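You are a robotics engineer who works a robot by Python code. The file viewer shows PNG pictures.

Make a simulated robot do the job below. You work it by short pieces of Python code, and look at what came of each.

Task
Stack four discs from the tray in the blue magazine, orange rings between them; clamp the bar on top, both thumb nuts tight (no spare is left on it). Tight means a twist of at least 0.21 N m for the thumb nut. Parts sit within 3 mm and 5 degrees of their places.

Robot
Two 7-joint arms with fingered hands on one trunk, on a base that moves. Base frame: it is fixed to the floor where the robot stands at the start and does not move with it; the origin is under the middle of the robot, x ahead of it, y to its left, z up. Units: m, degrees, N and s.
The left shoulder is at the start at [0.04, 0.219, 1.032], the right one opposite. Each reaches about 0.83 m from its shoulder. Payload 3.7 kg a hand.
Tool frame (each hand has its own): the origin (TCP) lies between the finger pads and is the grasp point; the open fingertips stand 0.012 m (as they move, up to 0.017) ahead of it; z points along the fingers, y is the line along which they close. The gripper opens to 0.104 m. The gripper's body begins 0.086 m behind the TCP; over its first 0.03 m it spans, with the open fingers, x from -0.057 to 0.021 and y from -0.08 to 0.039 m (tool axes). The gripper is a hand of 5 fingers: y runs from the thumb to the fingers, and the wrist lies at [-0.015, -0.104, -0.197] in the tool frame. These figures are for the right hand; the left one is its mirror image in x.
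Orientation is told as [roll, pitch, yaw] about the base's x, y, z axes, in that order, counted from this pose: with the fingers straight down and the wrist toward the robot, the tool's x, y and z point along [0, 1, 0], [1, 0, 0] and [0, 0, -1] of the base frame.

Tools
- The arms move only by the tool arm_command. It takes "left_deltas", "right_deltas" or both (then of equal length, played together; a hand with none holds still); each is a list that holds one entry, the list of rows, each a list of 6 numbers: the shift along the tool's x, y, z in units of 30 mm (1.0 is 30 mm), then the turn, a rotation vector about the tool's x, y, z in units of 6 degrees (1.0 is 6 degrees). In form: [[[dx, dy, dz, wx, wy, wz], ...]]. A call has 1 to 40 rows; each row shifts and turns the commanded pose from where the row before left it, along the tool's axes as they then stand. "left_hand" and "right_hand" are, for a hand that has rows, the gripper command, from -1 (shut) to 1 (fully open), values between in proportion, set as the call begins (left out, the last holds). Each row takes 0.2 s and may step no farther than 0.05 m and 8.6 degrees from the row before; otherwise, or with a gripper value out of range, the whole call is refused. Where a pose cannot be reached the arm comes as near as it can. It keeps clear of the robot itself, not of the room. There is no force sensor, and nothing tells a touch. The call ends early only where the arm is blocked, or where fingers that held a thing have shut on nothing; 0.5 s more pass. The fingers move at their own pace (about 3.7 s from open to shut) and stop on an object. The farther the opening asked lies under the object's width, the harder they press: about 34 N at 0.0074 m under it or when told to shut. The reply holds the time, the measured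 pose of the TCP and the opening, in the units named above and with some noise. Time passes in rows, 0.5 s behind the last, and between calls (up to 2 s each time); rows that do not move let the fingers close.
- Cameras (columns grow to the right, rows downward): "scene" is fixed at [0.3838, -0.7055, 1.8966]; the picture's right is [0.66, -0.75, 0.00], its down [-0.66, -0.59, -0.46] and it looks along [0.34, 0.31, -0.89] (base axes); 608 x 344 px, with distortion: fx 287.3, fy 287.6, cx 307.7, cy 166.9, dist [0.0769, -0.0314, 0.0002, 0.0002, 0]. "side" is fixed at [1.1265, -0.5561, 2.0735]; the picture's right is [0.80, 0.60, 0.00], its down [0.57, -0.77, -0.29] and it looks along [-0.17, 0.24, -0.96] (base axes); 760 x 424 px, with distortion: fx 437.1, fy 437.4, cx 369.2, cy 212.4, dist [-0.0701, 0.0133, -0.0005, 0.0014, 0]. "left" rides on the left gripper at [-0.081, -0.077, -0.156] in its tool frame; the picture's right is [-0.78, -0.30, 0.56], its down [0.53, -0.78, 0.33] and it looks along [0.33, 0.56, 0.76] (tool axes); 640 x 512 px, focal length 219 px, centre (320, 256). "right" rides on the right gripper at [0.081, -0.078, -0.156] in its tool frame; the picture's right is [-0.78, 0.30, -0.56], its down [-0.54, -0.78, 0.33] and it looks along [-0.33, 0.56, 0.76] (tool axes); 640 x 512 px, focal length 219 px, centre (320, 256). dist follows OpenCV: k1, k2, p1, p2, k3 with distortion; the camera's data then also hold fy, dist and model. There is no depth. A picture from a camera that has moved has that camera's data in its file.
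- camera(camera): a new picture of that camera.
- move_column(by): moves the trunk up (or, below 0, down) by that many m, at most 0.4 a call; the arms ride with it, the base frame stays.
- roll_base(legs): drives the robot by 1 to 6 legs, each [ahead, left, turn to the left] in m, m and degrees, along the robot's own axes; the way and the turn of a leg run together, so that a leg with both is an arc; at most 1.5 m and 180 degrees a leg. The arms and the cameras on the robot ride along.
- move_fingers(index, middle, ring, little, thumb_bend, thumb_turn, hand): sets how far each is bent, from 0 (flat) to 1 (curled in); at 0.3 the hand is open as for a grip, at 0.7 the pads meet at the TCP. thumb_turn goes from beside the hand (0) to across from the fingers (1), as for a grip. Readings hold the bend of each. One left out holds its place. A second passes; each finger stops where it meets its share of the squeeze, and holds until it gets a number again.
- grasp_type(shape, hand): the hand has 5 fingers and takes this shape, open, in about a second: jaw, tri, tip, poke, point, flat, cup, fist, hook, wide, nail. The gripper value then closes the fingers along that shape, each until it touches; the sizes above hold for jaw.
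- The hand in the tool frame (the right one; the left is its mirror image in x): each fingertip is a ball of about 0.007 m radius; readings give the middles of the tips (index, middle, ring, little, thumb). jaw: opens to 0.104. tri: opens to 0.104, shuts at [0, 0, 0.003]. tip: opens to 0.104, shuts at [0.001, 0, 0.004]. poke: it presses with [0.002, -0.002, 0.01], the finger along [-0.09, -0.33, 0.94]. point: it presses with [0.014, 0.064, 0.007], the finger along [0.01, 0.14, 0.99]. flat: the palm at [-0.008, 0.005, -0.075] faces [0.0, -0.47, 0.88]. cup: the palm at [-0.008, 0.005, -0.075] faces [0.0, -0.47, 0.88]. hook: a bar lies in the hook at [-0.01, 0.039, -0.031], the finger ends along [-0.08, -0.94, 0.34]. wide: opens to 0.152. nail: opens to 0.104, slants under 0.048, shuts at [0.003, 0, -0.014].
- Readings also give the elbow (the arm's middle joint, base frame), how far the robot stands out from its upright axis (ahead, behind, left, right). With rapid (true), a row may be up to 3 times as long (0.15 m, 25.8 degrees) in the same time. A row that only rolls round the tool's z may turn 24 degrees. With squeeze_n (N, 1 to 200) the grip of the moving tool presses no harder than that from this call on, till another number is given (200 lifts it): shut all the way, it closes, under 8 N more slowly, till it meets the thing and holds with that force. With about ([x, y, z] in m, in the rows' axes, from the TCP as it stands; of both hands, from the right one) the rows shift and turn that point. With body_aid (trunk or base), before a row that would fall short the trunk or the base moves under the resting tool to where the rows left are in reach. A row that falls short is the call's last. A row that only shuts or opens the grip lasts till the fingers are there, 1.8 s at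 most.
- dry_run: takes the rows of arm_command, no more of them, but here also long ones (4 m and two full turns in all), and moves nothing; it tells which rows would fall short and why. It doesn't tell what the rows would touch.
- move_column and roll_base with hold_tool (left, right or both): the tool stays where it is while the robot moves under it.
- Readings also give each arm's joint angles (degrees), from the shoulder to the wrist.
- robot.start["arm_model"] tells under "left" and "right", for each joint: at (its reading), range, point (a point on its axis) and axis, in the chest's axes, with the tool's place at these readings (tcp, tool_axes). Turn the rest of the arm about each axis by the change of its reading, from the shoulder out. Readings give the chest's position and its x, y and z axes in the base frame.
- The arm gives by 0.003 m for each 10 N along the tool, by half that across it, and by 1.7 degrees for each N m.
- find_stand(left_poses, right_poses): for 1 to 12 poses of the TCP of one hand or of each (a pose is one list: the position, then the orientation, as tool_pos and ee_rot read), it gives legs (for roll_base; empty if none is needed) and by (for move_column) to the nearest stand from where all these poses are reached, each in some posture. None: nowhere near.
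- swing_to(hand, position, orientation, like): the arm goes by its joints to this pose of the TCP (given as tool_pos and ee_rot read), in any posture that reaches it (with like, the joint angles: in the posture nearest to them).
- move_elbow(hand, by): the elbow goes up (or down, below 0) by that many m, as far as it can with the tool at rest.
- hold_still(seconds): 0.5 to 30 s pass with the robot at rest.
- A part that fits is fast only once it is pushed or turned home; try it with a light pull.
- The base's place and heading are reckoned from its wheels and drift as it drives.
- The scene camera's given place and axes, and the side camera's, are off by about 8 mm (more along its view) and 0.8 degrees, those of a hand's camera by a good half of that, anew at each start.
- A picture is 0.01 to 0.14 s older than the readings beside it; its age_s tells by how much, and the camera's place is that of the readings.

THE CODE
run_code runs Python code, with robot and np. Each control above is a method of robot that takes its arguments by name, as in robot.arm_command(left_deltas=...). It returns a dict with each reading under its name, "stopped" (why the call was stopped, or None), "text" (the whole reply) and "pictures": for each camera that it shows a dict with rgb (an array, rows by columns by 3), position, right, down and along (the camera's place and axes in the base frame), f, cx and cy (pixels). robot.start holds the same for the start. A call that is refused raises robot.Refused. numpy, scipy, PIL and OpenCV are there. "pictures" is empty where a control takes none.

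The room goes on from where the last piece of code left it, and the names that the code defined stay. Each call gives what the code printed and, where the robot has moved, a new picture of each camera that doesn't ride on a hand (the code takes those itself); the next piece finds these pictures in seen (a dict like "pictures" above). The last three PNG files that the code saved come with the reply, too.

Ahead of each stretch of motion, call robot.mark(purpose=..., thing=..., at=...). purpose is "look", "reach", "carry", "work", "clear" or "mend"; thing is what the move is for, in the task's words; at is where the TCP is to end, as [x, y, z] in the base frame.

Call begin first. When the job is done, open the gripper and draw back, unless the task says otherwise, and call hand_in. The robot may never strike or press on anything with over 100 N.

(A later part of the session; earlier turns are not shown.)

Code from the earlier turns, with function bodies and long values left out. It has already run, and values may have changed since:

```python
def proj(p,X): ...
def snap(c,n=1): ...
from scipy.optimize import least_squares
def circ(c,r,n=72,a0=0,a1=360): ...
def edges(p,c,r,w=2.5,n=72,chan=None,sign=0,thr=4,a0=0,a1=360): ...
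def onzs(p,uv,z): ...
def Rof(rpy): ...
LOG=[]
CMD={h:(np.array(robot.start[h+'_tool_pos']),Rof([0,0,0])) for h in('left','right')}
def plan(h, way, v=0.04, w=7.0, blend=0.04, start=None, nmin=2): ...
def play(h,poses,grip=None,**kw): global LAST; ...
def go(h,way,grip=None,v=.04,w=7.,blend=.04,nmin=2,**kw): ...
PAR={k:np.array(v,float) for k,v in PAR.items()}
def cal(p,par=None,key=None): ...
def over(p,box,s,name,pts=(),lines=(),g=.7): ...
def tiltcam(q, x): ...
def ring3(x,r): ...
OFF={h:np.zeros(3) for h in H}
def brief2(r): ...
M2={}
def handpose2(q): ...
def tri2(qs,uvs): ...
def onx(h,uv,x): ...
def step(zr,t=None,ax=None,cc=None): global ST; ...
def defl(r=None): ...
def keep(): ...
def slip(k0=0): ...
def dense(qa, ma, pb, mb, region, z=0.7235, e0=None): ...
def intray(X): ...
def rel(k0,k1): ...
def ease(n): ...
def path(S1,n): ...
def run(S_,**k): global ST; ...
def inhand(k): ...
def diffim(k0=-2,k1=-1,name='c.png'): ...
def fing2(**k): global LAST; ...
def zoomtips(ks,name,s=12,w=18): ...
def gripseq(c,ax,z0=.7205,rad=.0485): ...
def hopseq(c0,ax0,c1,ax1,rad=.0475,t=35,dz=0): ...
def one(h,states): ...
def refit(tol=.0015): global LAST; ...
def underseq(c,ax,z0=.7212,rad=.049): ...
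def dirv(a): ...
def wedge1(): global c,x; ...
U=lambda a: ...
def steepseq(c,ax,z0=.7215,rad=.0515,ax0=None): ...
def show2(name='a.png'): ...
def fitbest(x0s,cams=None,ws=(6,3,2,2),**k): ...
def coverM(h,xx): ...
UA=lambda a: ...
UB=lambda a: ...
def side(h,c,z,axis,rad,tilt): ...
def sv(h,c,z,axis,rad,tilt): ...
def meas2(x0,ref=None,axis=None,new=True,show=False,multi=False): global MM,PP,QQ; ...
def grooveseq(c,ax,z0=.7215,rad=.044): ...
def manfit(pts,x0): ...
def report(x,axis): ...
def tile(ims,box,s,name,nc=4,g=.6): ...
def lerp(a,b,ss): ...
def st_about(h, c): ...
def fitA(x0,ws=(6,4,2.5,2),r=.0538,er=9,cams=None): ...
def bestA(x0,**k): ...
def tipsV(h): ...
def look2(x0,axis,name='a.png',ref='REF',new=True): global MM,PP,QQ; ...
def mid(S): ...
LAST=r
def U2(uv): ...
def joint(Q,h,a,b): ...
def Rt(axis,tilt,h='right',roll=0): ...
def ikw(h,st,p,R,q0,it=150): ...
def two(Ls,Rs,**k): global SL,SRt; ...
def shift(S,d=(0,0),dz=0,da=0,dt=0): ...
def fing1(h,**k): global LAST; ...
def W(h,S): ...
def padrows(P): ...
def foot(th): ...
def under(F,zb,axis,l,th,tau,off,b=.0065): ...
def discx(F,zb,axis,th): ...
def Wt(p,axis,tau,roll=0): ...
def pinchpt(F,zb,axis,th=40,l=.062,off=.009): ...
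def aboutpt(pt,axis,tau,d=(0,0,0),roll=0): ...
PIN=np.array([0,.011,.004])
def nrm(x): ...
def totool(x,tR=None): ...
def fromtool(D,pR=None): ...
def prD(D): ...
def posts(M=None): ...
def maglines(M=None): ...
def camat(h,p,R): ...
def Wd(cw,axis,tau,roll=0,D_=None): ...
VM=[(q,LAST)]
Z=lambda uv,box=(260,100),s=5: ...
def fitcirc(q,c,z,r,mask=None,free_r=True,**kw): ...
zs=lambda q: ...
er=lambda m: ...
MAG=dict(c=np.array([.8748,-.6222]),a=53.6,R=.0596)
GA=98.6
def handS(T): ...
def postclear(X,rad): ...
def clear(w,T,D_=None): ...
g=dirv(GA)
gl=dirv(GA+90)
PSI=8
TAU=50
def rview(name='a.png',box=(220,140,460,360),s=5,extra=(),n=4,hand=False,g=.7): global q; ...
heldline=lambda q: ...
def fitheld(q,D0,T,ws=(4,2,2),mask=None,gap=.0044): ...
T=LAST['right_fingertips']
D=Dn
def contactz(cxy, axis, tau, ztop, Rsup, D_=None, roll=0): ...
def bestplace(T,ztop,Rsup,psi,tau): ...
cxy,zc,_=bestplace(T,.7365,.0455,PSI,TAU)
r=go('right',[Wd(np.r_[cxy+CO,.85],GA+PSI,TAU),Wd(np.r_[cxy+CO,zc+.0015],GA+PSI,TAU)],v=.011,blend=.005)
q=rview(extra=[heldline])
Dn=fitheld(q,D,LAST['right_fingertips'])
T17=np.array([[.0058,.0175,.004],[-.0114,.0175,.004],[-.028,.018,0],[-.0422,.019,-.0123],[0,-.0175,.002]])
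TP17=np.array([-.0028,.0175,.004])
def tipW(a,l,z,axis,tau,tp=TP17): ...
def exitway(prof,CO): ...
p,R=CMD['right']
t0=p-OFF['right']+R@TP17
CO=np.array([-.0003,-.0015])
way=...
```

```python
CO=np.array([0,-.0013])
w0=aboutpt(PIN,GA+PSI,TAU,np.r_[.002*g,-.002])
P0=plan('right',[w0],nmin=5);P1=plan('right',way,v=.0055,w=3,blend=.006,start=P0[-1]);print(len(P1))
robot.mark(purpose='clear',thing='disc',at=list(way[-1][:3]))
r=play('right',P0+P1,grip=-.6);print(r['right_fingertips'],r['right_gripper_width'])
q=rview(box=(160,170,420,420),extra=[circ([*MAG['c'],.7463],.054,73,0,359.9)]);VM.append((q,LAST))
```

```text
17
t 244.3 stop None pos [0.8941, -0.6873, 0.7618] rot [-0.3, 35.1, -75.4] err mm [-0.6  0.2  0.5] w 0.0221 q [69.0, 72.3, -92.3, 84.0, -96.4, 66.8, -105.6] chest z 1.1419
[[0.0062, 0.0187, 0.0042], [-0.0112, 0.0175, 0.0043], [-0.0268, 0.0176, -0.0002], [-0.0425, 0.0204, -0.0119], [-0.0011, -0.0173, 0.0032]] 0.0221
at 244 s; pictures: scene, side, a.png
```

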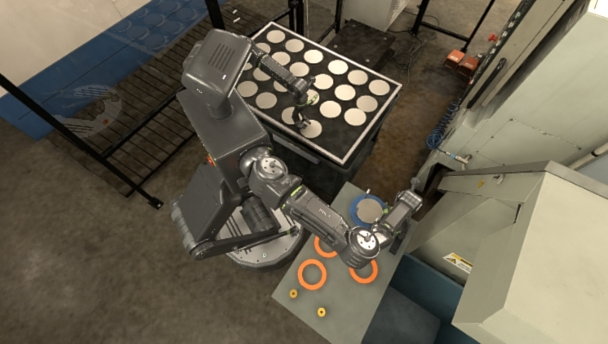

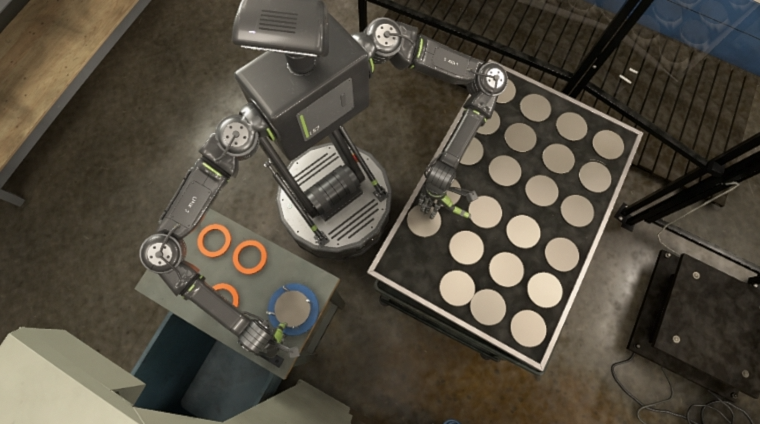

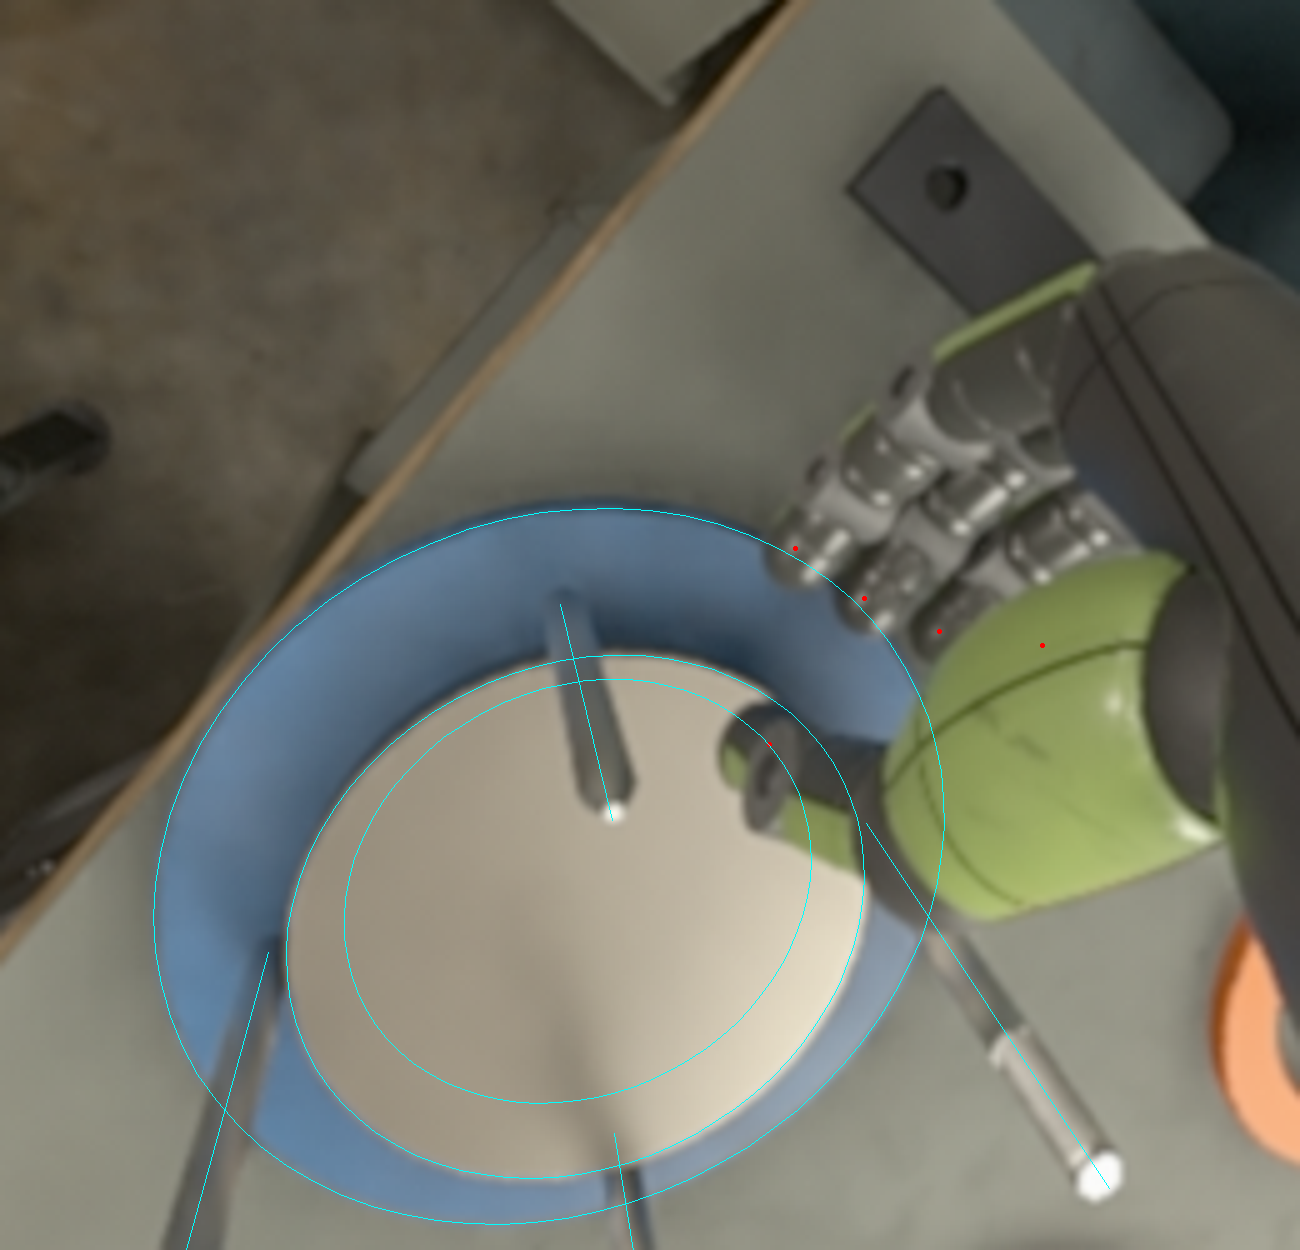

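```python
a=fitcirc(q,MAG['c'],.7326,.078,M2['right'],sign=-1,chan=[-1,0,1]);b=fitcirc(q,MAG['c'],.7463,.054,M2['right'],sign=-1,chan=[1,0,0]);print(a,b,(b[0]-a[0])*1e3)
qR=LAST['right_joint angles'];st=(.604,-.151,-14.6,1.142)
for nm,c0,z in[('mag',MAG['c'],.738),('maghi',MAG['c'],.83),('r2',PAR['r2'],.712),('r3',PAR['r3'],.712),('r1',PAR['r1'],.712)]:
    for ax in((9+21,99+21,189+21,-81+21) if nm[0]=='m' else(0,30,60,90,120,150)):
        p=np.r_[c0-.046*dirv(ax),z];qq,e,pts=ikw('right',st,p,Rt(ax,0),qR);print(nm,ax,np.round(qq),round(e*1e3),'elb',np.round(pts[3],2),'wr',np.round(pts[5],2))
```

```text
(array([ 0.8753, -0.6234]), np.float64(0.07827707123448793), 80, 92) (array([ 0.8743, -0.6224]), np.float64(0.05452309295030083), 98, 99) [-0.9945  0.9966]
mag 30 [  73.   60. -106.   95. -106.   97.   -4.] 0 elb [ 0.68 -0.67  1.09] wr [ 0.92 -0.58  0.94]
mag 120 [  50.   73.  -85.  110. -154.   67.  -75.] 0 elb [ 0.6  -0.68  1.08] wr [ 0.83 -0.58  0.94]
mag 210 [  15.   68.  -35.   95.  -89.   43. -169.] 213 elb [ 0.56 -0.66  1.03] wr [ 0.84 -0.67  0.94]
mag -60 [ 60.  63. -87.  82. -67.  83.  56.] 0 elb [ 0.65 -0.67  1.06] wr [ 0.92 -0.67  0.94]
maghi 30 [  90.   65. -112.  104.  -98.  105.   -4.] 0 elb [ 0.66 -0.68  1.14] wr [ 0.92 -0.58  1.03]
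maghi 120 [  59.   80.  -80.  120. -143.   76.  -84.] 0 elb [ 0.57 -0.69  1.11] wr [ 0.83 -0.58  1.03]
maghi 210 [  19.   77.  -30.  104.  -86.   49. -169.] 179 elb [ 0.55 -0.68  1.07] wr [ 0.84 -0.67  1.03]
maghi -60 [ 73.  70. -89.  91. -62.  91.  63.] 0 elb [ 0.63 -0.68  1.11] wr [ 0.92 -0.67  1.03]
r2 0 [  21.   85.  -73.  122. -108.   83.   27.] 0 elb [ 0.53 -0.68  1.1 ] wr [ 0.72 -0.57  0.91]
r2 30 [  21.   85.  -77.  127. -128.   88.   10.] 0 elb [ 0.53 -0.68  1.1 ] wr [ 0.7  -0.54  0.91]
r2 60 [  14.   86.  -76.  131. -149.   88.   -9.] 0 elb [ 0.52 -0.68  1.11] wr [ 0.67 -0.52  0.91]
r2 90 [   3.   89.  -71.  133. -161.   80.  -26.] 71 elb [ 0.52 -0.68  1.12] wr [ 0.64 -0.52  0.91]
r2 120 [   9.   94.  -82.  136. -161.   68.  -42.] 195 elb [ 0.51 -0.68  1.15] wr [ 0.62 -0.52  0.93]
r2 150 [ 114.  141. -144.  129. -161.   38. -142.] 116 elb [ 0.33 -0.52  1.03] wr [ 0.6  -0.59  0.95]
r3 0 [  27.   87.  -71.   93. -101.   83.   -4.] 0 elb [ 0.53 -0.68  1.11] wr [ 0.74 -0.72  0.91]
r3 30 [  20.   89.  -67.  100. -119.   78.  -20.] 0 elb [ 0.52 -0.68  1.12] wr [ 0.72 -0.7   0.91]
r3 60 [  10.   93.  -63.  105. -137.   66.  -33.] 0 elb [ 0.52 -0.68  1.14] wr [ 0.7  -0.68  0.91]
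r3 90 [  12.   96.  -71.  107. -157.   50.  -44.] 0 elb [ 0.51 -0.68  1.16] wr [ 0.66 -0.68  0.91]
r3 120 [  72.  101. -126.  105. -161.   33.  -68.] 53 elb [ 0.47 -0.66  1.15] wr [ 0.64 -0.69  0.91]
r3 150 [  96.  108. -142.  100. -146.   12. -126.] 1 elb [ 0.43 -0.65  1.12] wr [ 0.62 -0.72  0.91]
r1 0 [  -6.  100.  -73.  124. -117.   55.   25.] 0 elb [ 0.52 -0.68  1.18] wr [ 0.59 -0.6   0.91]
r1 30 [  -7.   99.  -76.  127. -143.   62.   18.] 0 elb [ 0.52 -0.68  1.18] wr [ 0.57 -0.57  0.91]
r1 60 [  -9.   99.  -80.  129. -161.   67.    9.] 53 elb [ 0.52 -0.68  1.17] wr [ 0.55 -0.55  0.91]
r1 90 [  -9.  100.  -86.  134. -161.   72.   -3.] 226 elb [ 0.52 -0.68  1.18] wr [ 0.53 -0.53  0.93]
r1 120 [ 100.  144. -144.  125. -161.   32. -121.] 91 elb [ 0.3  -0.5   1.08] wr [ 0.53 -0.59  0.92]
r1 150 [  90.  144. -144.  119. -150.    9. -150.] 14 elb [ 0.3  -0.5   1.13] wr [ 0.47 -0.6   0.91]
at 244 s; pictures: none, as the robot has not moved
```

```python
def shp(s,h='right'):
    global LAST
    r=robot.grasp_type(shape=s,hand=h);LAST=r;LOG.append(r);print(r['time'],r['stopped'],r[h+'_fingertips'],r[h+'_gripper_width']);return r
RA=30
pr_=np.r_[PAR['r2']-.0458*dirv(RA),.755]
robot.mark(purpose='reach',thing='orange ring',at=list(pr_))
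r=go('right',[Wt([.897,-.715,.80],103,32),Wt([.87,-.725,.85],92,24),Wt([.80,-.70,.86],75,16)],v=.04,blend=.04)
r=shp('nail')
G=lambda o:o/.052-1
r=go('right',[Wt([.66,-.62,.82],40,3),Wt(pr_,RA,0)],grip=G(.028),v=.022,w=5,blend=.06);print(r['right_fingertips'],r['right_gripper_width'])
rl=lambda c,z=.7286:[circ([*c,z],rr,73,0,359.9) for rr in(.054,.038)]
q=rview(box=(170,150,450,410),s=4,extra=rl(PAR['r2']))
```

```text
t 246.6 stop None pos [0.7995, -0.7001, 0.8603] rot [0.1, 16.0, -104.8] err mm [-1.   0.2  0.3] w 0.0225 q [74.4, 93.1, -87.4, 117.6, -114.4, 87.5, -62.0] chest z 1.1416
247.5 None [[0.0001, 0.0582, 0.002], [-0.009, -0.0046, -0.044], [-0.0244, -0.0069, -0.0521], [-0.0359, -0.0096, -0.0559], [-0.0001, -0.0593, 0.0013]] 0.0937
t 251.1 stop None pos [0.619, -0.6039, 0.7558] rot [0.0, 0.2, -150.0] err mm [-0.3 -0.4  0.8] w 0.0279 q [53.2, 91.0, -104.2, 134.8, -123.4, 92.2, 10.1] chest z 1.1416
[[0.0013, 0.0211, -0.0127], [-0.0093, -0.0038, -0.0478], [-0.0252, -0.0071, -0.0545], [-0.0356, -0.008, -0.0618], [0.0013, -0.0211, -0.0155]] 0.0279
at 251 s; pictures: scene, side, a.png
```

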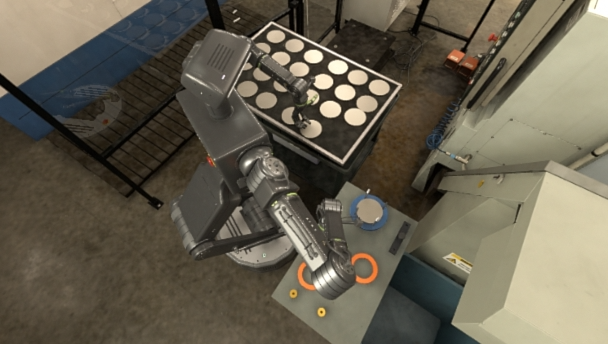

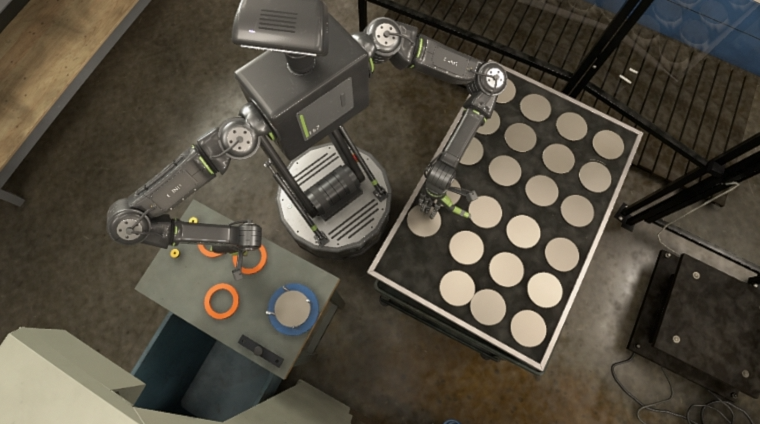

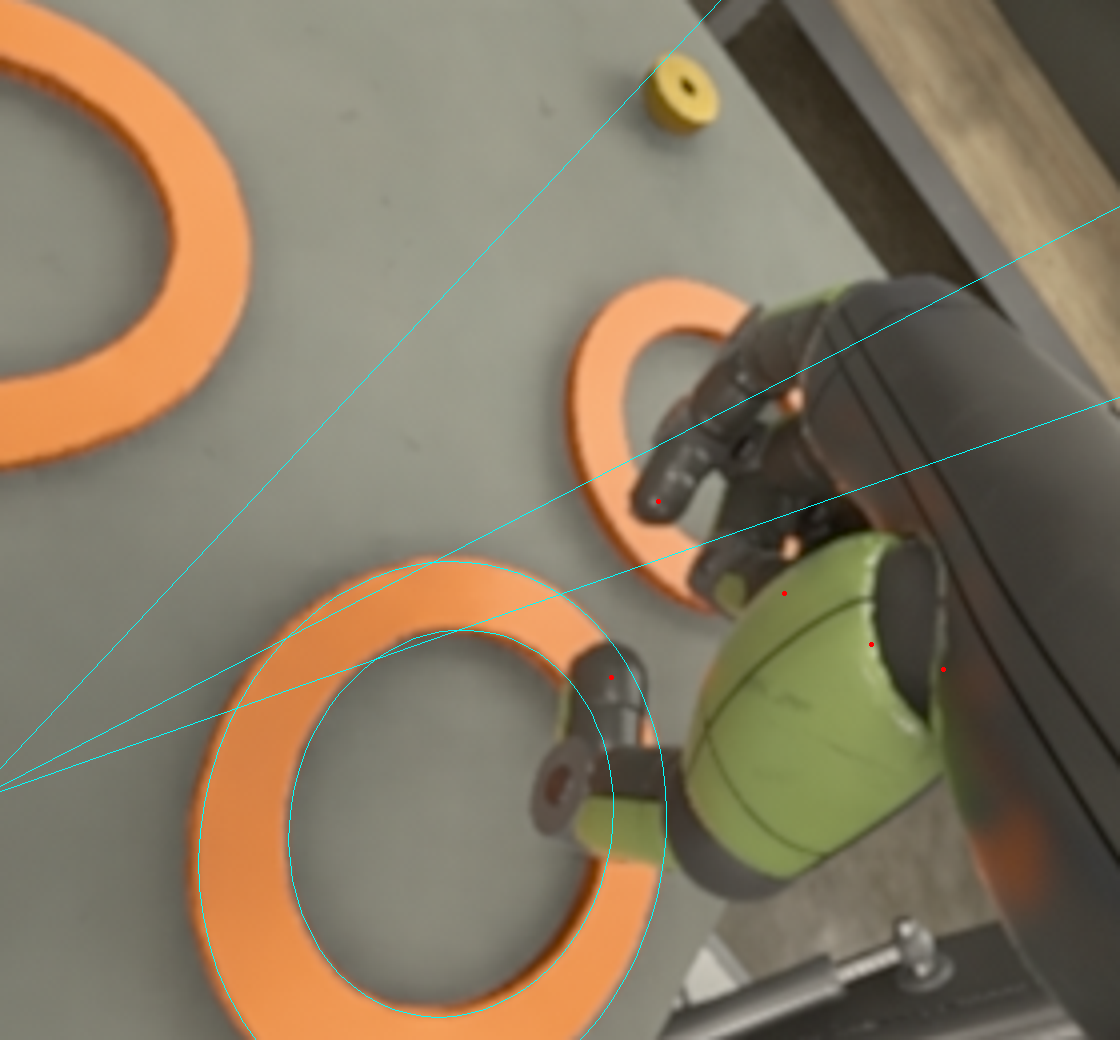

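```python
def ringedges(q,c,z,ro=.054,ri=.038,w=4):
    out=[]
    for rr,sg in((ro,-1),(ri,1)):
        e=edges(q,np.r_[c,z],rr,w=w,n=120,chan=[1,0,0],sign=sg,thr=8)
        if len(e):
            # keep points whose other side is not the dark hand
            X=onzs(q,e,z);d=(X[:,:2]-c)/np.linalg.norm(X[:,:2]-c,axis=1)[:,None];uv=proj(q,X+np.c_[d,0*d[:,0]]*sg*.004).round().astype(int)
            ok=(uv[:,0]>0)&(uv[:,0]<639)&(uv[:,1]>0)&(uv[:,1]<511);uv=uv[ok];e=e[ok];col=q['rgb'][uv[:,1],uv[:,0]].astype(int);e=e[col[:,0]-col[:,2]>70]
        out.append(e)
    return out
def fitring(qs,c,z,freez=True):
    a=np.r_[c,z,.054,.038]
    for w in(5,2.5,2):
        E=[(q,ringedges(q,a[:2],a[2],a[3],a[4],w)) for q in qs]
        F=lambda a:np.concatenate([(np.linalg.norm(onzs(q,e,a[2])[:,:2]-a[:2],axis=1)-a[3+i])*1e3 for q,es in E for i,e in enumerate(es) if len(e)]+[[0] if freez else np.ones(50)*(a[2]-z)*3e3])
        s=least_squares(F,a,loss='cauchy',f_scale=.4*w/2,x_scale=.001);a=s.x
    return a,int((np.abs(s.fun)<.7).sum()),len(s.fun)
qr=q
for nm in('r2','r3','r1'):
    print(nm,fitring([qr],PAR[nm],.7286,False))
    print(nm,fitring([qr,VM[0][0],VM[1][0]],PAR[nm],.7286))
a=fitring([qr],PAR['r2'],.7286,False)[0]
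over(qr,(270,340,350,420),12,'a.png',(),[circ([*a[:2],z],a[4],73,0,359.9) for z in(.7286,.7236)],.7)
```

```text
r2 (array([ 0.6589, -0.5815,  0.7286,  0.054 ,  0.0378]), 245, 249)
r2 (array([ 0.6582, -0.5808,  0.7265,  0.0546,  0.0382]), 339, 367)
r3 (array([ 0.6796, -0.7395,  0.7286,  0.054 ,  0.0378]), 287, 288)
r3 (array([ 0.6793, -0.7403,  0.7272,  0.0543,  0.0379]), 455, 480)
r1 (array([ 0.5304, -0.6116,  0.7286,  0.054 ,  0.0379]), 160, 163)
r1 (array([ 0.5274, -0.6108,  0.7258,  0.0551,  0.0384]), 233, 286)
at 251 s; pictures: a.png
```

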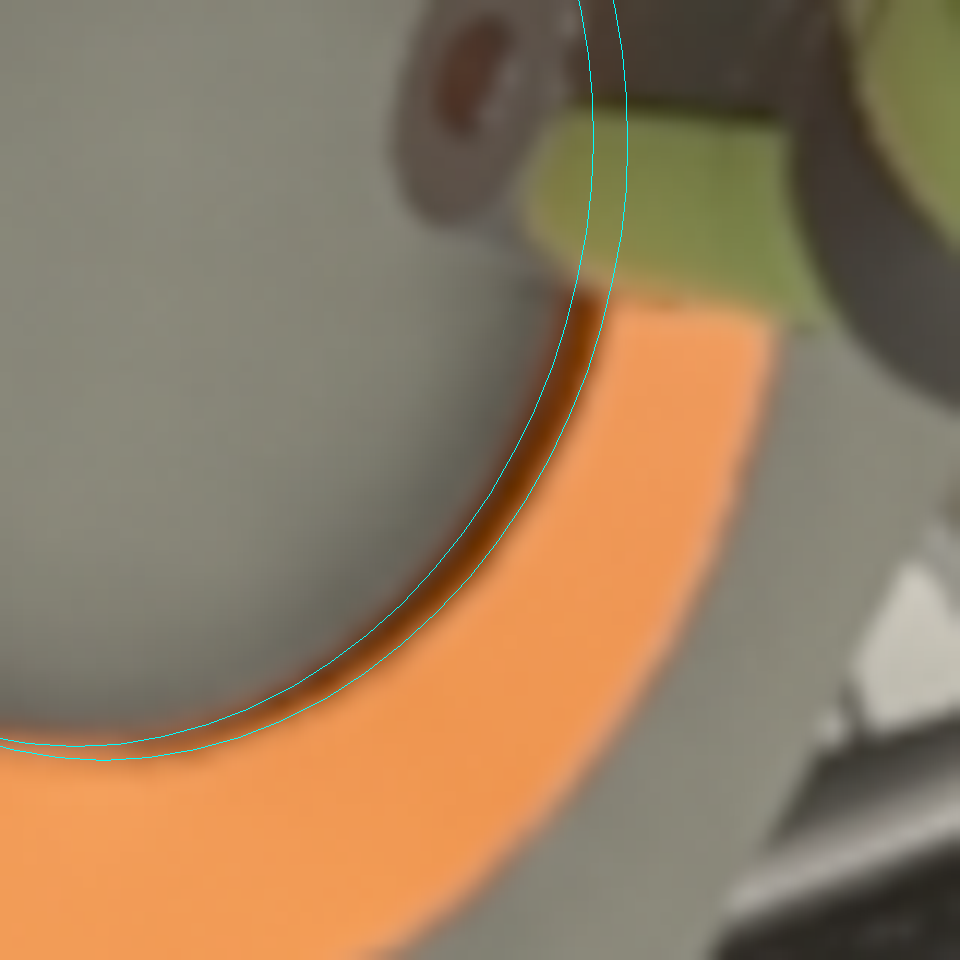

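```python
cr=np.array([.6588,-.5813]);NX=np.array([.0015,0,0])
def ringW(c,z,axis=RA,tau=0):return Wt(np.r_[c-.046*dirv(axis),z]-Rt(axis,tau)@NX,axis,tau)
robot.mark(purpose='reach',thing='orange ring',at=list(ringW(cr,.7155)[:3]))
r=go('right',[ringW(cr,.7155)],v=.012,nmin=5);print(r['right_fingertips'])
q=rview(box=(230,220,390,380),s=7,extra=rl(cr));print(handpose2(q)[0],fitring([q],cr,.7286,False),fitring([q,qr],cr,.7286))
```

```text
t 252.6 stop None pos [0.6182, -0.603, 0.7164] rot [0.0, 0.2, -150.0] err mm [-0.5  0.3  0.9] w 0.0279 q [49.3, 85.4, -106.6, 128.8, -126.7, 87.2, 12.9] chest z 1.1416
[[0.0013, 0.0211, -0.0127], [-0.0093, -0.0038, -0.0478], [-0.0252, -0.0071, -0.0545], [-0.0356, -0.008, -0.0618], [0.0013, -0.0211, -0.0155]]
[ 0.618  -0.6023  0.7163] (array([ 0.6592, -0.5814,  0.7286,  0.0539,  0.0379]), 250, 253) (array([ 0.6589, -0.5813,  0.7281,  0.0542,  0.038 ]), 396, 403)
at 253 s; pictures: scene, side, a.png
```

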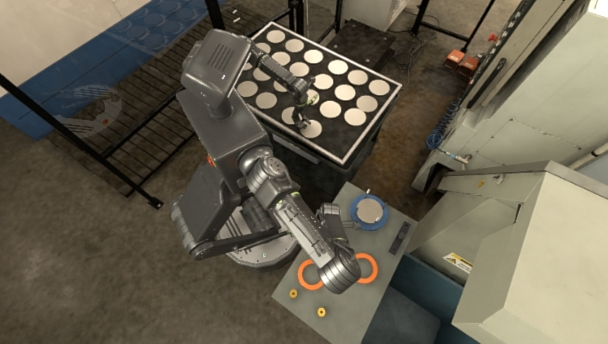

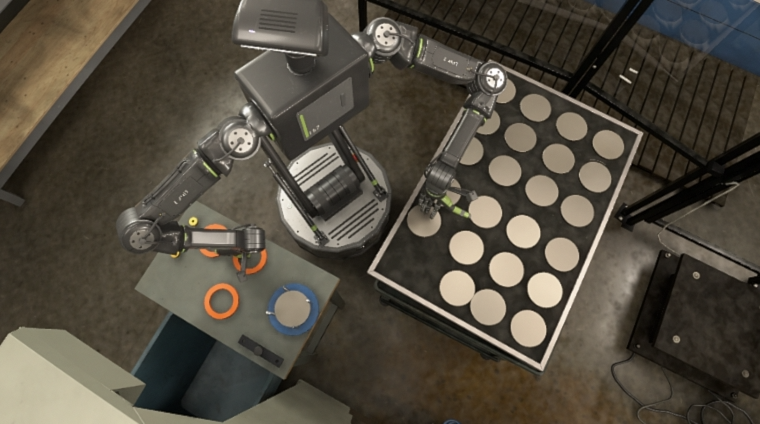

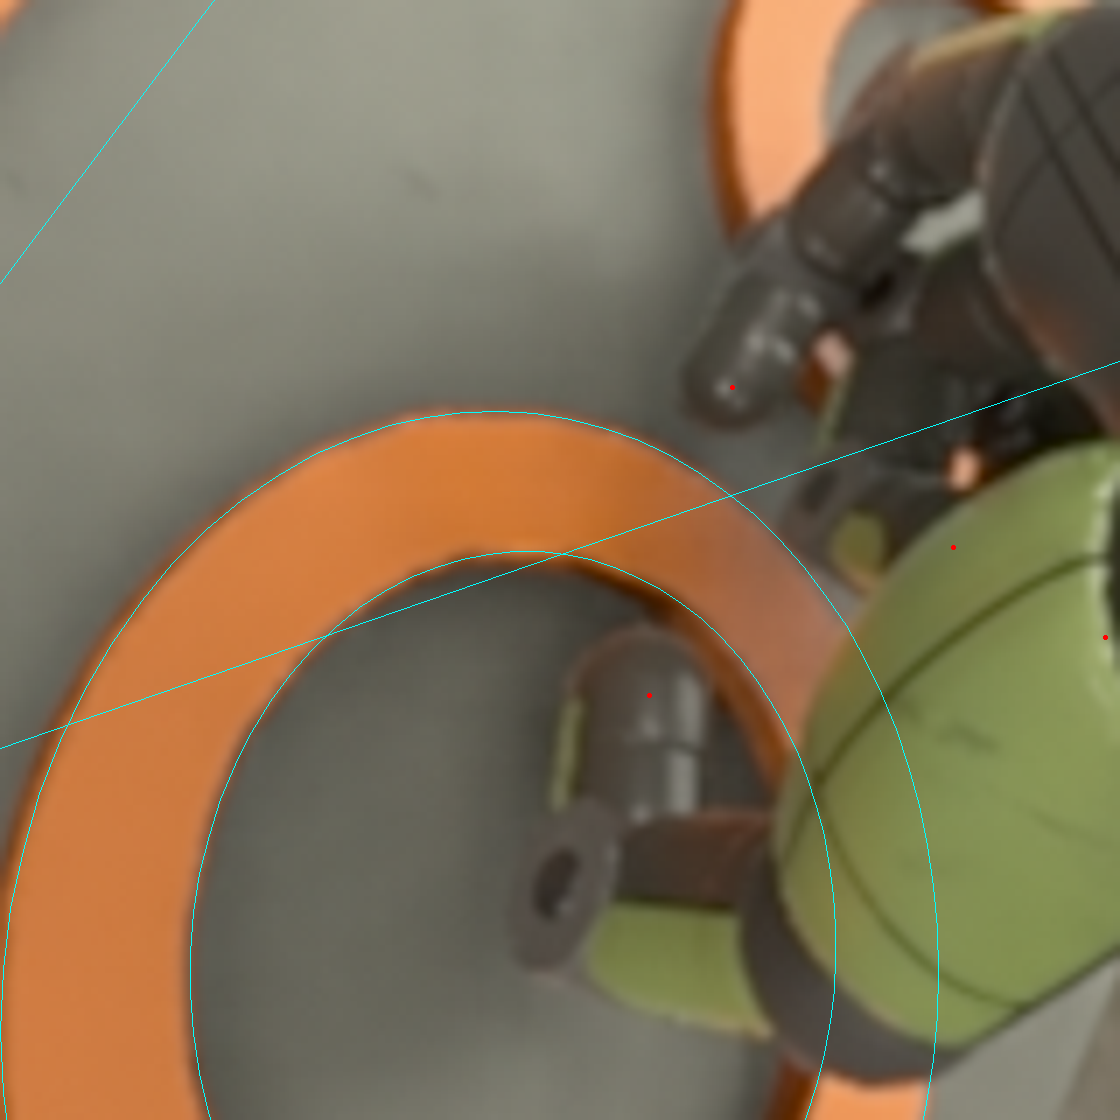

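```python
r=go('right',[ringW(cr,.7125)],nmin=2);print(r['right_fingertips'])
if np.abs(np.array(r['right_fingertips'])-np.array(LOG[-2]['right_fingertips']))[[0,4]].max()<.0002 and r['right_tool_pos'][2]-.7125<.0015:
    r=go('right',[ringW(cr,.7108)],nmin=2);print(r['right_fingertips'])
def still(n,grip=None,**k):return play('right',[CMD['right']]*n,grip,**k)
r=still(1,-1,squeeze_n=5);print(r['right_fingertips'])
q=rview(box=(230,220,390,380),s=7,extra=rl(cr))
```

```text
t 253.3 stop None pos [0.618, -0.6039, 0.7135] rot [0.0, 0.2, -150.0] err mm [-0.7 -0.6  1. ] w 0.0288 q [49.0, 85.0, -106.7, 128.2, -126.8, 86.9, 13.0] chest z 1.1416
[[0.0025, 0.0207, -0.0138], [-0.0093, -0.0038, -0.0478], [-0.0252, -0.0071, -0.0545], [-0.0356, -0.008, -0.0618], [0.0013, -0.0211, -0.0155]]
t 255.0 stop None pos [0.6182, -0.6035, 0.7137] rot [0.0, 0.3, -150.0] err mm [-0.5 -0.2  1.2] w 0.0111 q [49.0, 85.0, -106.7, 128.3, -126.8, 86.9, 13.0] chest z 1.1416
[[0.0028, 0.0117, -0.0143], [-0.0079, -0.0045, -0.0525], [-0.0253, -0.007, -0.0601], [-0.0359, -0.0088, -0.0661], [0.0016, -0.0136, -0.0151]]
at 255 s; pictures: scene, side, a.png
```

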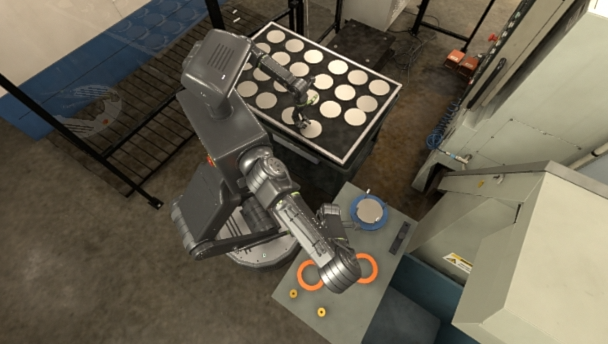

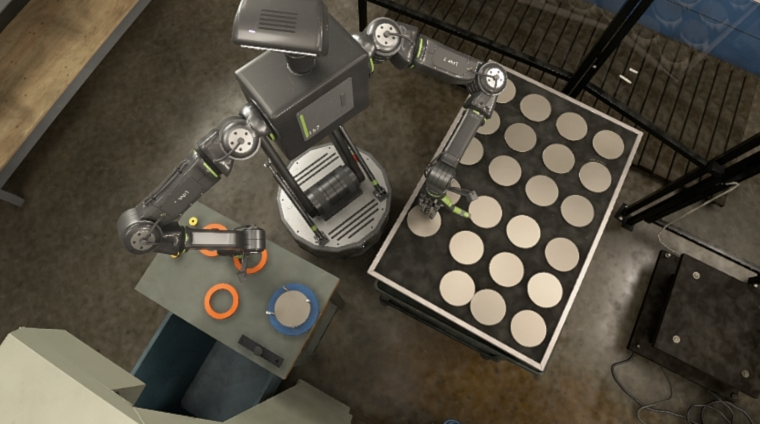

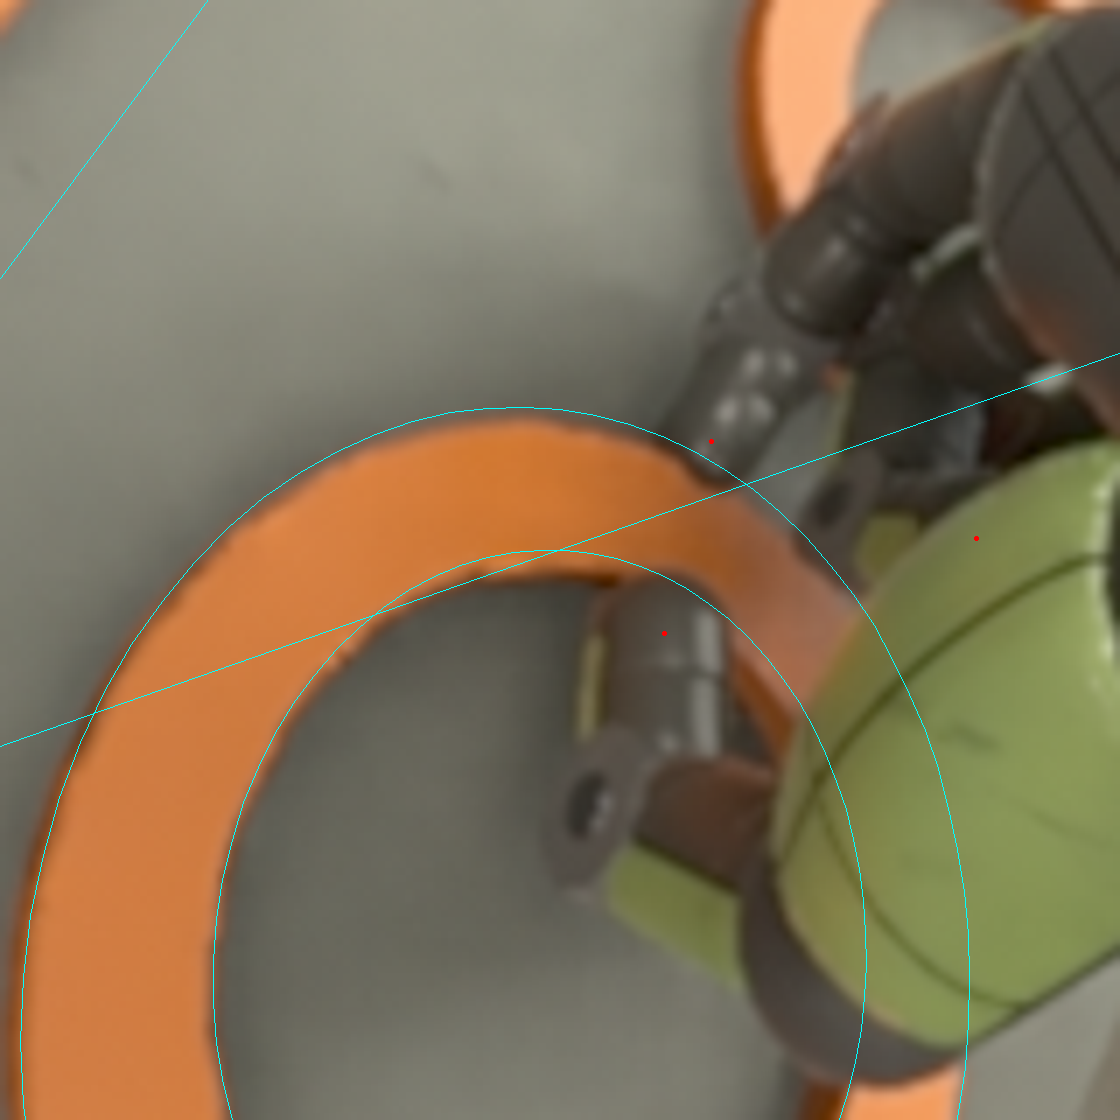

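```python
robot.mark(purpose='carry',thing='orange ring',at=list(ringW(MAG['c'],.739)[:3]))
r=go('right',[ringW(cr,.7525)],v=.008);print(r['right_fingertips'])
def fitring3(q,x0,ws=(8,4,2,2),qs=()):
    x=np.array(x0,float)
    for w in ws:
        Es=[]
        for q_ in (q,*qs):
            o=tiltcam(q_,x)
            for e,rr in zip(ringedges(o,np.zeros(2),0.,.054,.0379,min(w,3) if 'dist' in q_ else w),(.054,.0379)):
                if len(e):
                    f=lambda uv:np.linalg.norm(onzs(o,uv,0)[:,:2],axis=1);Es.append((q_,e,.1/np.hypot(f(e+[.1,0])-f(e),f(e+[0,.1])-f(e)),rr))
        s=least_squares(lambda x:np.concatenate([(np.linalg.norm(onzs(tiltcam(q_,x),e,0)[:,:2],axis=1)-rr)*g_ for q_,e,g_,rr in Es]),x,loss='cauchy',f_scale=.35*w/2,x_scale=[.001]*3+[1,1]);x=s.x
    print('ring',x,int((np.abs(s.fun)<.7).sum()),len(s.fun));return x
def ringlook(D0,box=(170,200,420,480),mag=False):
    global q
    snap('right',1);q=cal(snap('right',3));xr=fitring3(q,fromtool(D0,handpose2(q)));Dr=totool(xr,handpose2(q));print('in hand',np.round(Dr[0]*1e3,1),np.round(np.degrees(np.arcsin(Dr[1][:2])),1))
    over(q,box,4,'a.png',(),[ring3(xr,.054),ring3(xr,.038)]+(maglines() if mag else []),.7);return xr,Dr
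DR0=(np.array([.0015,-.047,-.0145]),np.array([0,0,-1.]))
xr,Dr=ringlook(DR0)
```

```text
t 257.0 stop None pos [0.6184, -0.6034, 0.7532] rot [0.0, 0.3, -150.0] err mm [-0.3 -0.1  0.7] w 0.0105 q [51.5, 90.6, -103.2, 134.5, -123.9, 91.6, 10.5] chest z 1.1416
[[0.0028, 0.0117, -0.0143], [-0.0086, -0.0033, -0.0572], [-0.0246, -0.0059, -0.0643], [-0.0365, -0.0069, -0.0684], [0.0027, -0.0137, -0.0141]]
ring [ 0.6599 -0.5804  0.7561 -4.3426 11.7215] 169 187
in hand [  0.3 -47.2  -3. ] [  2.1 -12.6]
at 257 s; pictures: scene, side, a.png
```

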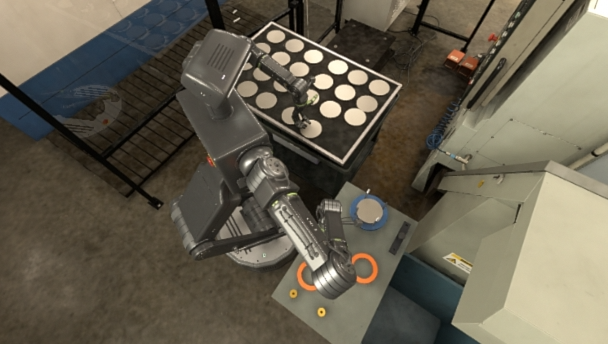

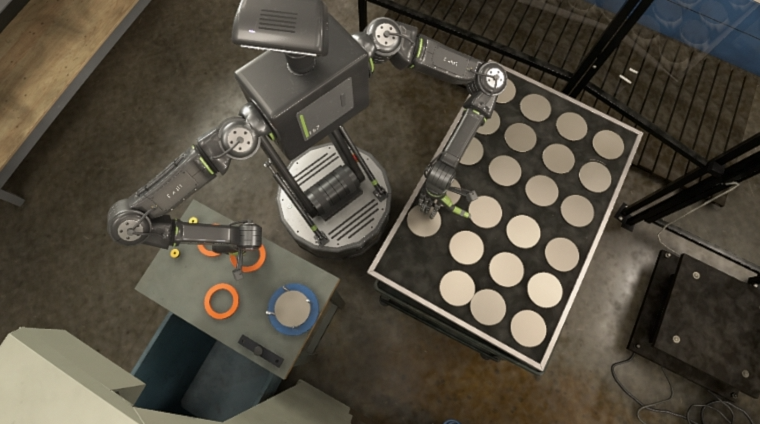

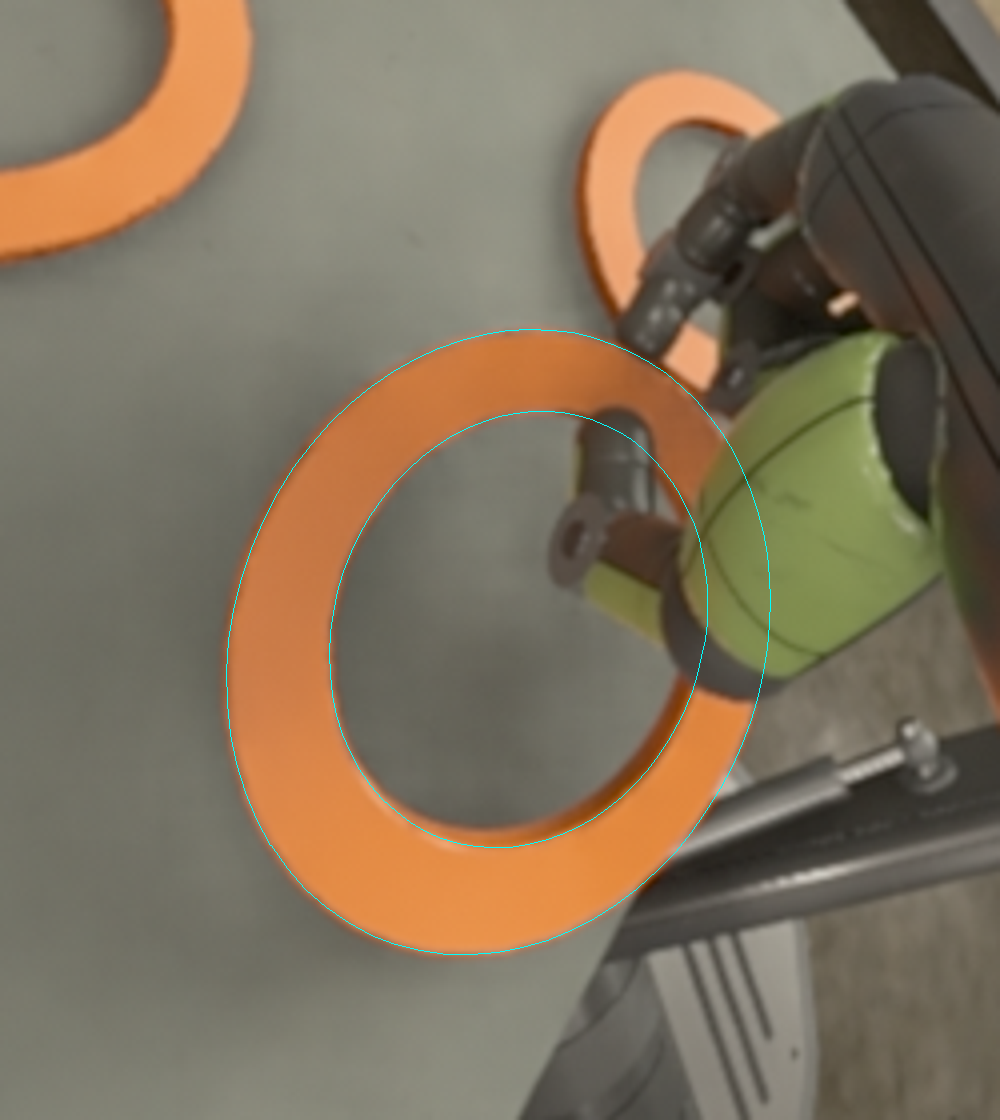

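```python
RAM=24.6
r=go('right',[Wd([.73,-.59,.835],28,8,0,Dr),Wd([.82,-.615,.858],25,13,0,Dr),Wd(np.r_[MAG['c']+CO,.848],RAM,13,0,Dr)],v=.03,blend=.05);print(r['right_fingertips'])
xr,Dr=ringlook(Dr,mag=True);VM.append((q,LAST))
```

```text
t 259.8 stop None pos [0.8347, -0.6417, 0.8334] rot [-0.2, 13.0, -155.3] err mm [ 0.7  0.7 -1. ] w 0.0105 q [71.9, 75.1, -86.2, 110.3, -100.5, 102.7, -3.4] chest z 1.1413
[[0.0028, 0.0117, -0.0143], [-0.0086, -0.0033, -0.0572], [-0.0246, -0.0059, -0.0643], [-0.0365, -0.0069, -0.0684], [0.0027, -0.0137, -0.0141]]
ring [ 0.8761 -0.6235  0.8492  0.8148  1.4487] 129 182
in hand [  0.3 -47.6  -3.1] [  1.1 -14.1]
at 260 s; pictures: scene, side, a.png
```

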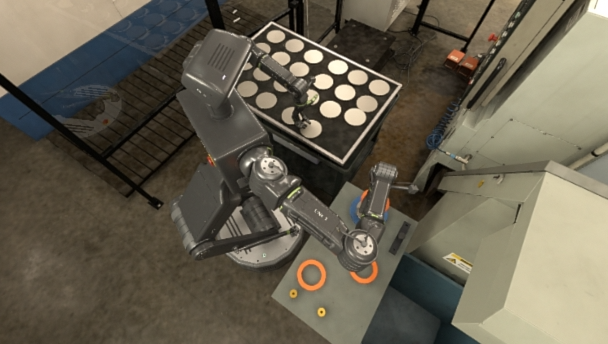

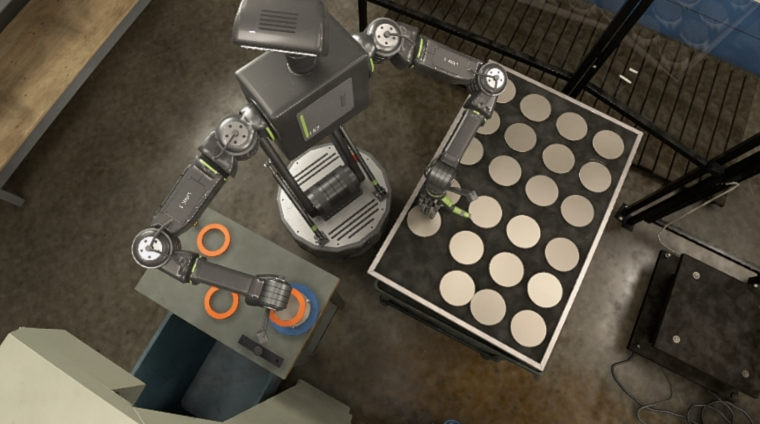

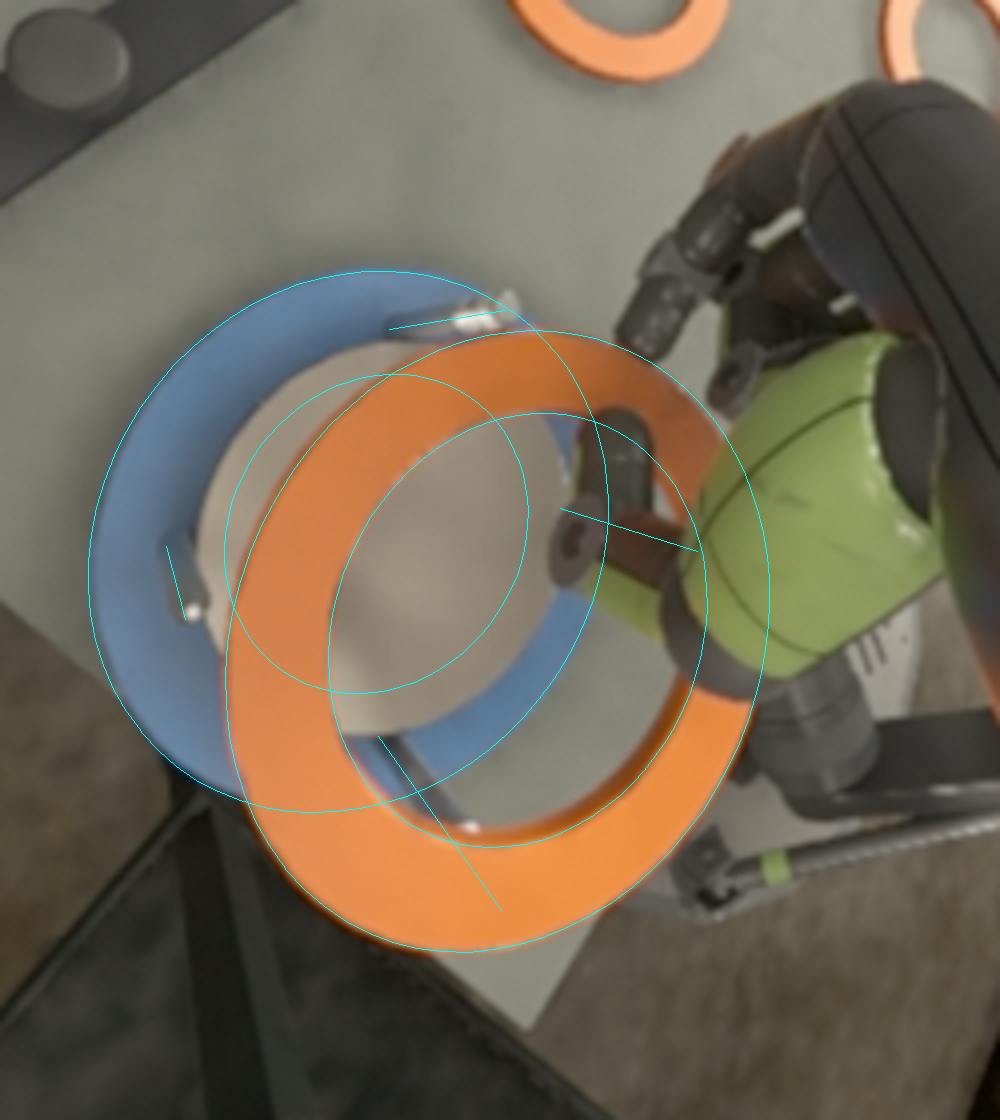

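```python
def platefit(q,c=None):
    c=MAG['c'] if c is None else c;r=.078
    for w in(5,2.5,2):
        e=edges(q,np.r_[c,.7326],r,w=w,n=150,sign=-1,chan=[-1,0,1],thr=4);X=onzs(q,e,.7326);d=(X[:,:2]-c)/np.linalg.norm(X[:,:2]-c,axis=1)[:,None]
        ok=np.ones(len(e),bool)
        for sg in(-1,1):
            uv=np.clip(proj(q,X+np.c_[d,0*d[:,0]]*sg*.005).round().astype(int),0,[639,511]);col=q['rgb'][uv[:,1],uv[:,0]].astype(int)
            ok&=(col[:,2]-col[:,0]>25) if sg<0 else (np.abs(col[:,0]-col[:,2])<25)&(col[:,1]>45)
        ok&=((q['position'][:2]-X[:,:2])*d).sum(1)<.01   # side wall not in view
        X=X[ok,:2];s=least_squares(lambda a:(np.linalg.norm(X-a,axis=1)-r)*1e3,c,loss='cauchy',f_scale=.5,x_scale=.001);c=s.x
    return c,int((np.abs(s.fun)<.8).sum()),len(X)
print(platefit(q))
Zr=lambda uv:Z(uv,(170,200),4)
print(onzs(q,Zr([(192,612)]),.812)[0,:2]-MAG['R']*dirv(-36.4),onzs(q,Zr([(505,308)]),.828)[0,:2]-MAG['R']*dirv(233.6))
over(q,(260,255,320,305),16,'a.png',(),(),.7)
print(handpose2(q)[0]-(CMD['right'][0]-OFF['right']))
```

```text
(array([ 0.8736, -0.6225]), 84, 84)
[ 0.8734 -0.6223] [ 0.8745 -0.6227]
[ 0.0011 -0.0003  0.001 ]
at 260 s; pictures: a.png
```

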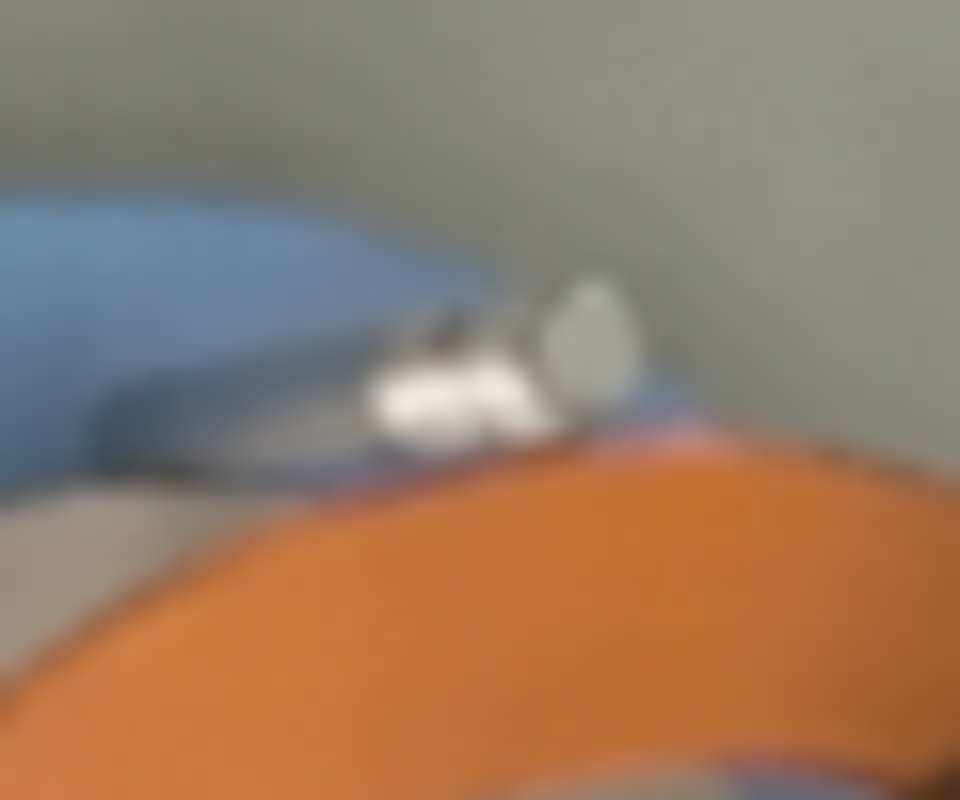

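```python
cm=np.array([.8733,-.6223])
r=go('right',[Wd(np.r_[cm,.840],RAM,14,0,Dr),Wd(np.r_[cm,.80],RAM,14,0,Dr)],v=.009,blend=.004);print(r['right_fingertips'])
xr,Dr=ringlook(Dr,mag=True);VM.append((q,LAST));print(platefit(q),handpose2(q)[0]-(CMD['right'][0]-OFF['right']))
```

```text
t 261.7 stop None pos [0.8329, -0.641, 0.7862] rot [-0.3, 14.1, -155.2] err mm [0.5 0.3 0.7] w 0.0095 q [66.4, 73.7, -88.5, 107.9, -104.3, 94.9, -2.9] chest z 1.1414
[[0.004, 0.0117, -0.0128], [-0.0086, -0.0033, -0.0572], [-0.0251, -0.0049, -0.0631], [-0.0365, -0.0069, -0.0684], [0.0027, -0.0137, -0.0141]]
ring [ 0.8742 -0.6205  0.7996  2.5647 -1.0832] 138 177
in hand [ -0.6 -47.5  -1.6] [  1.7 -12.1]
(array([ 0.8739, -0.6219]), 68, 68) [0.0011 0.0009 0.001 ]
at 262 s; pictures: scene, side, a.png
```

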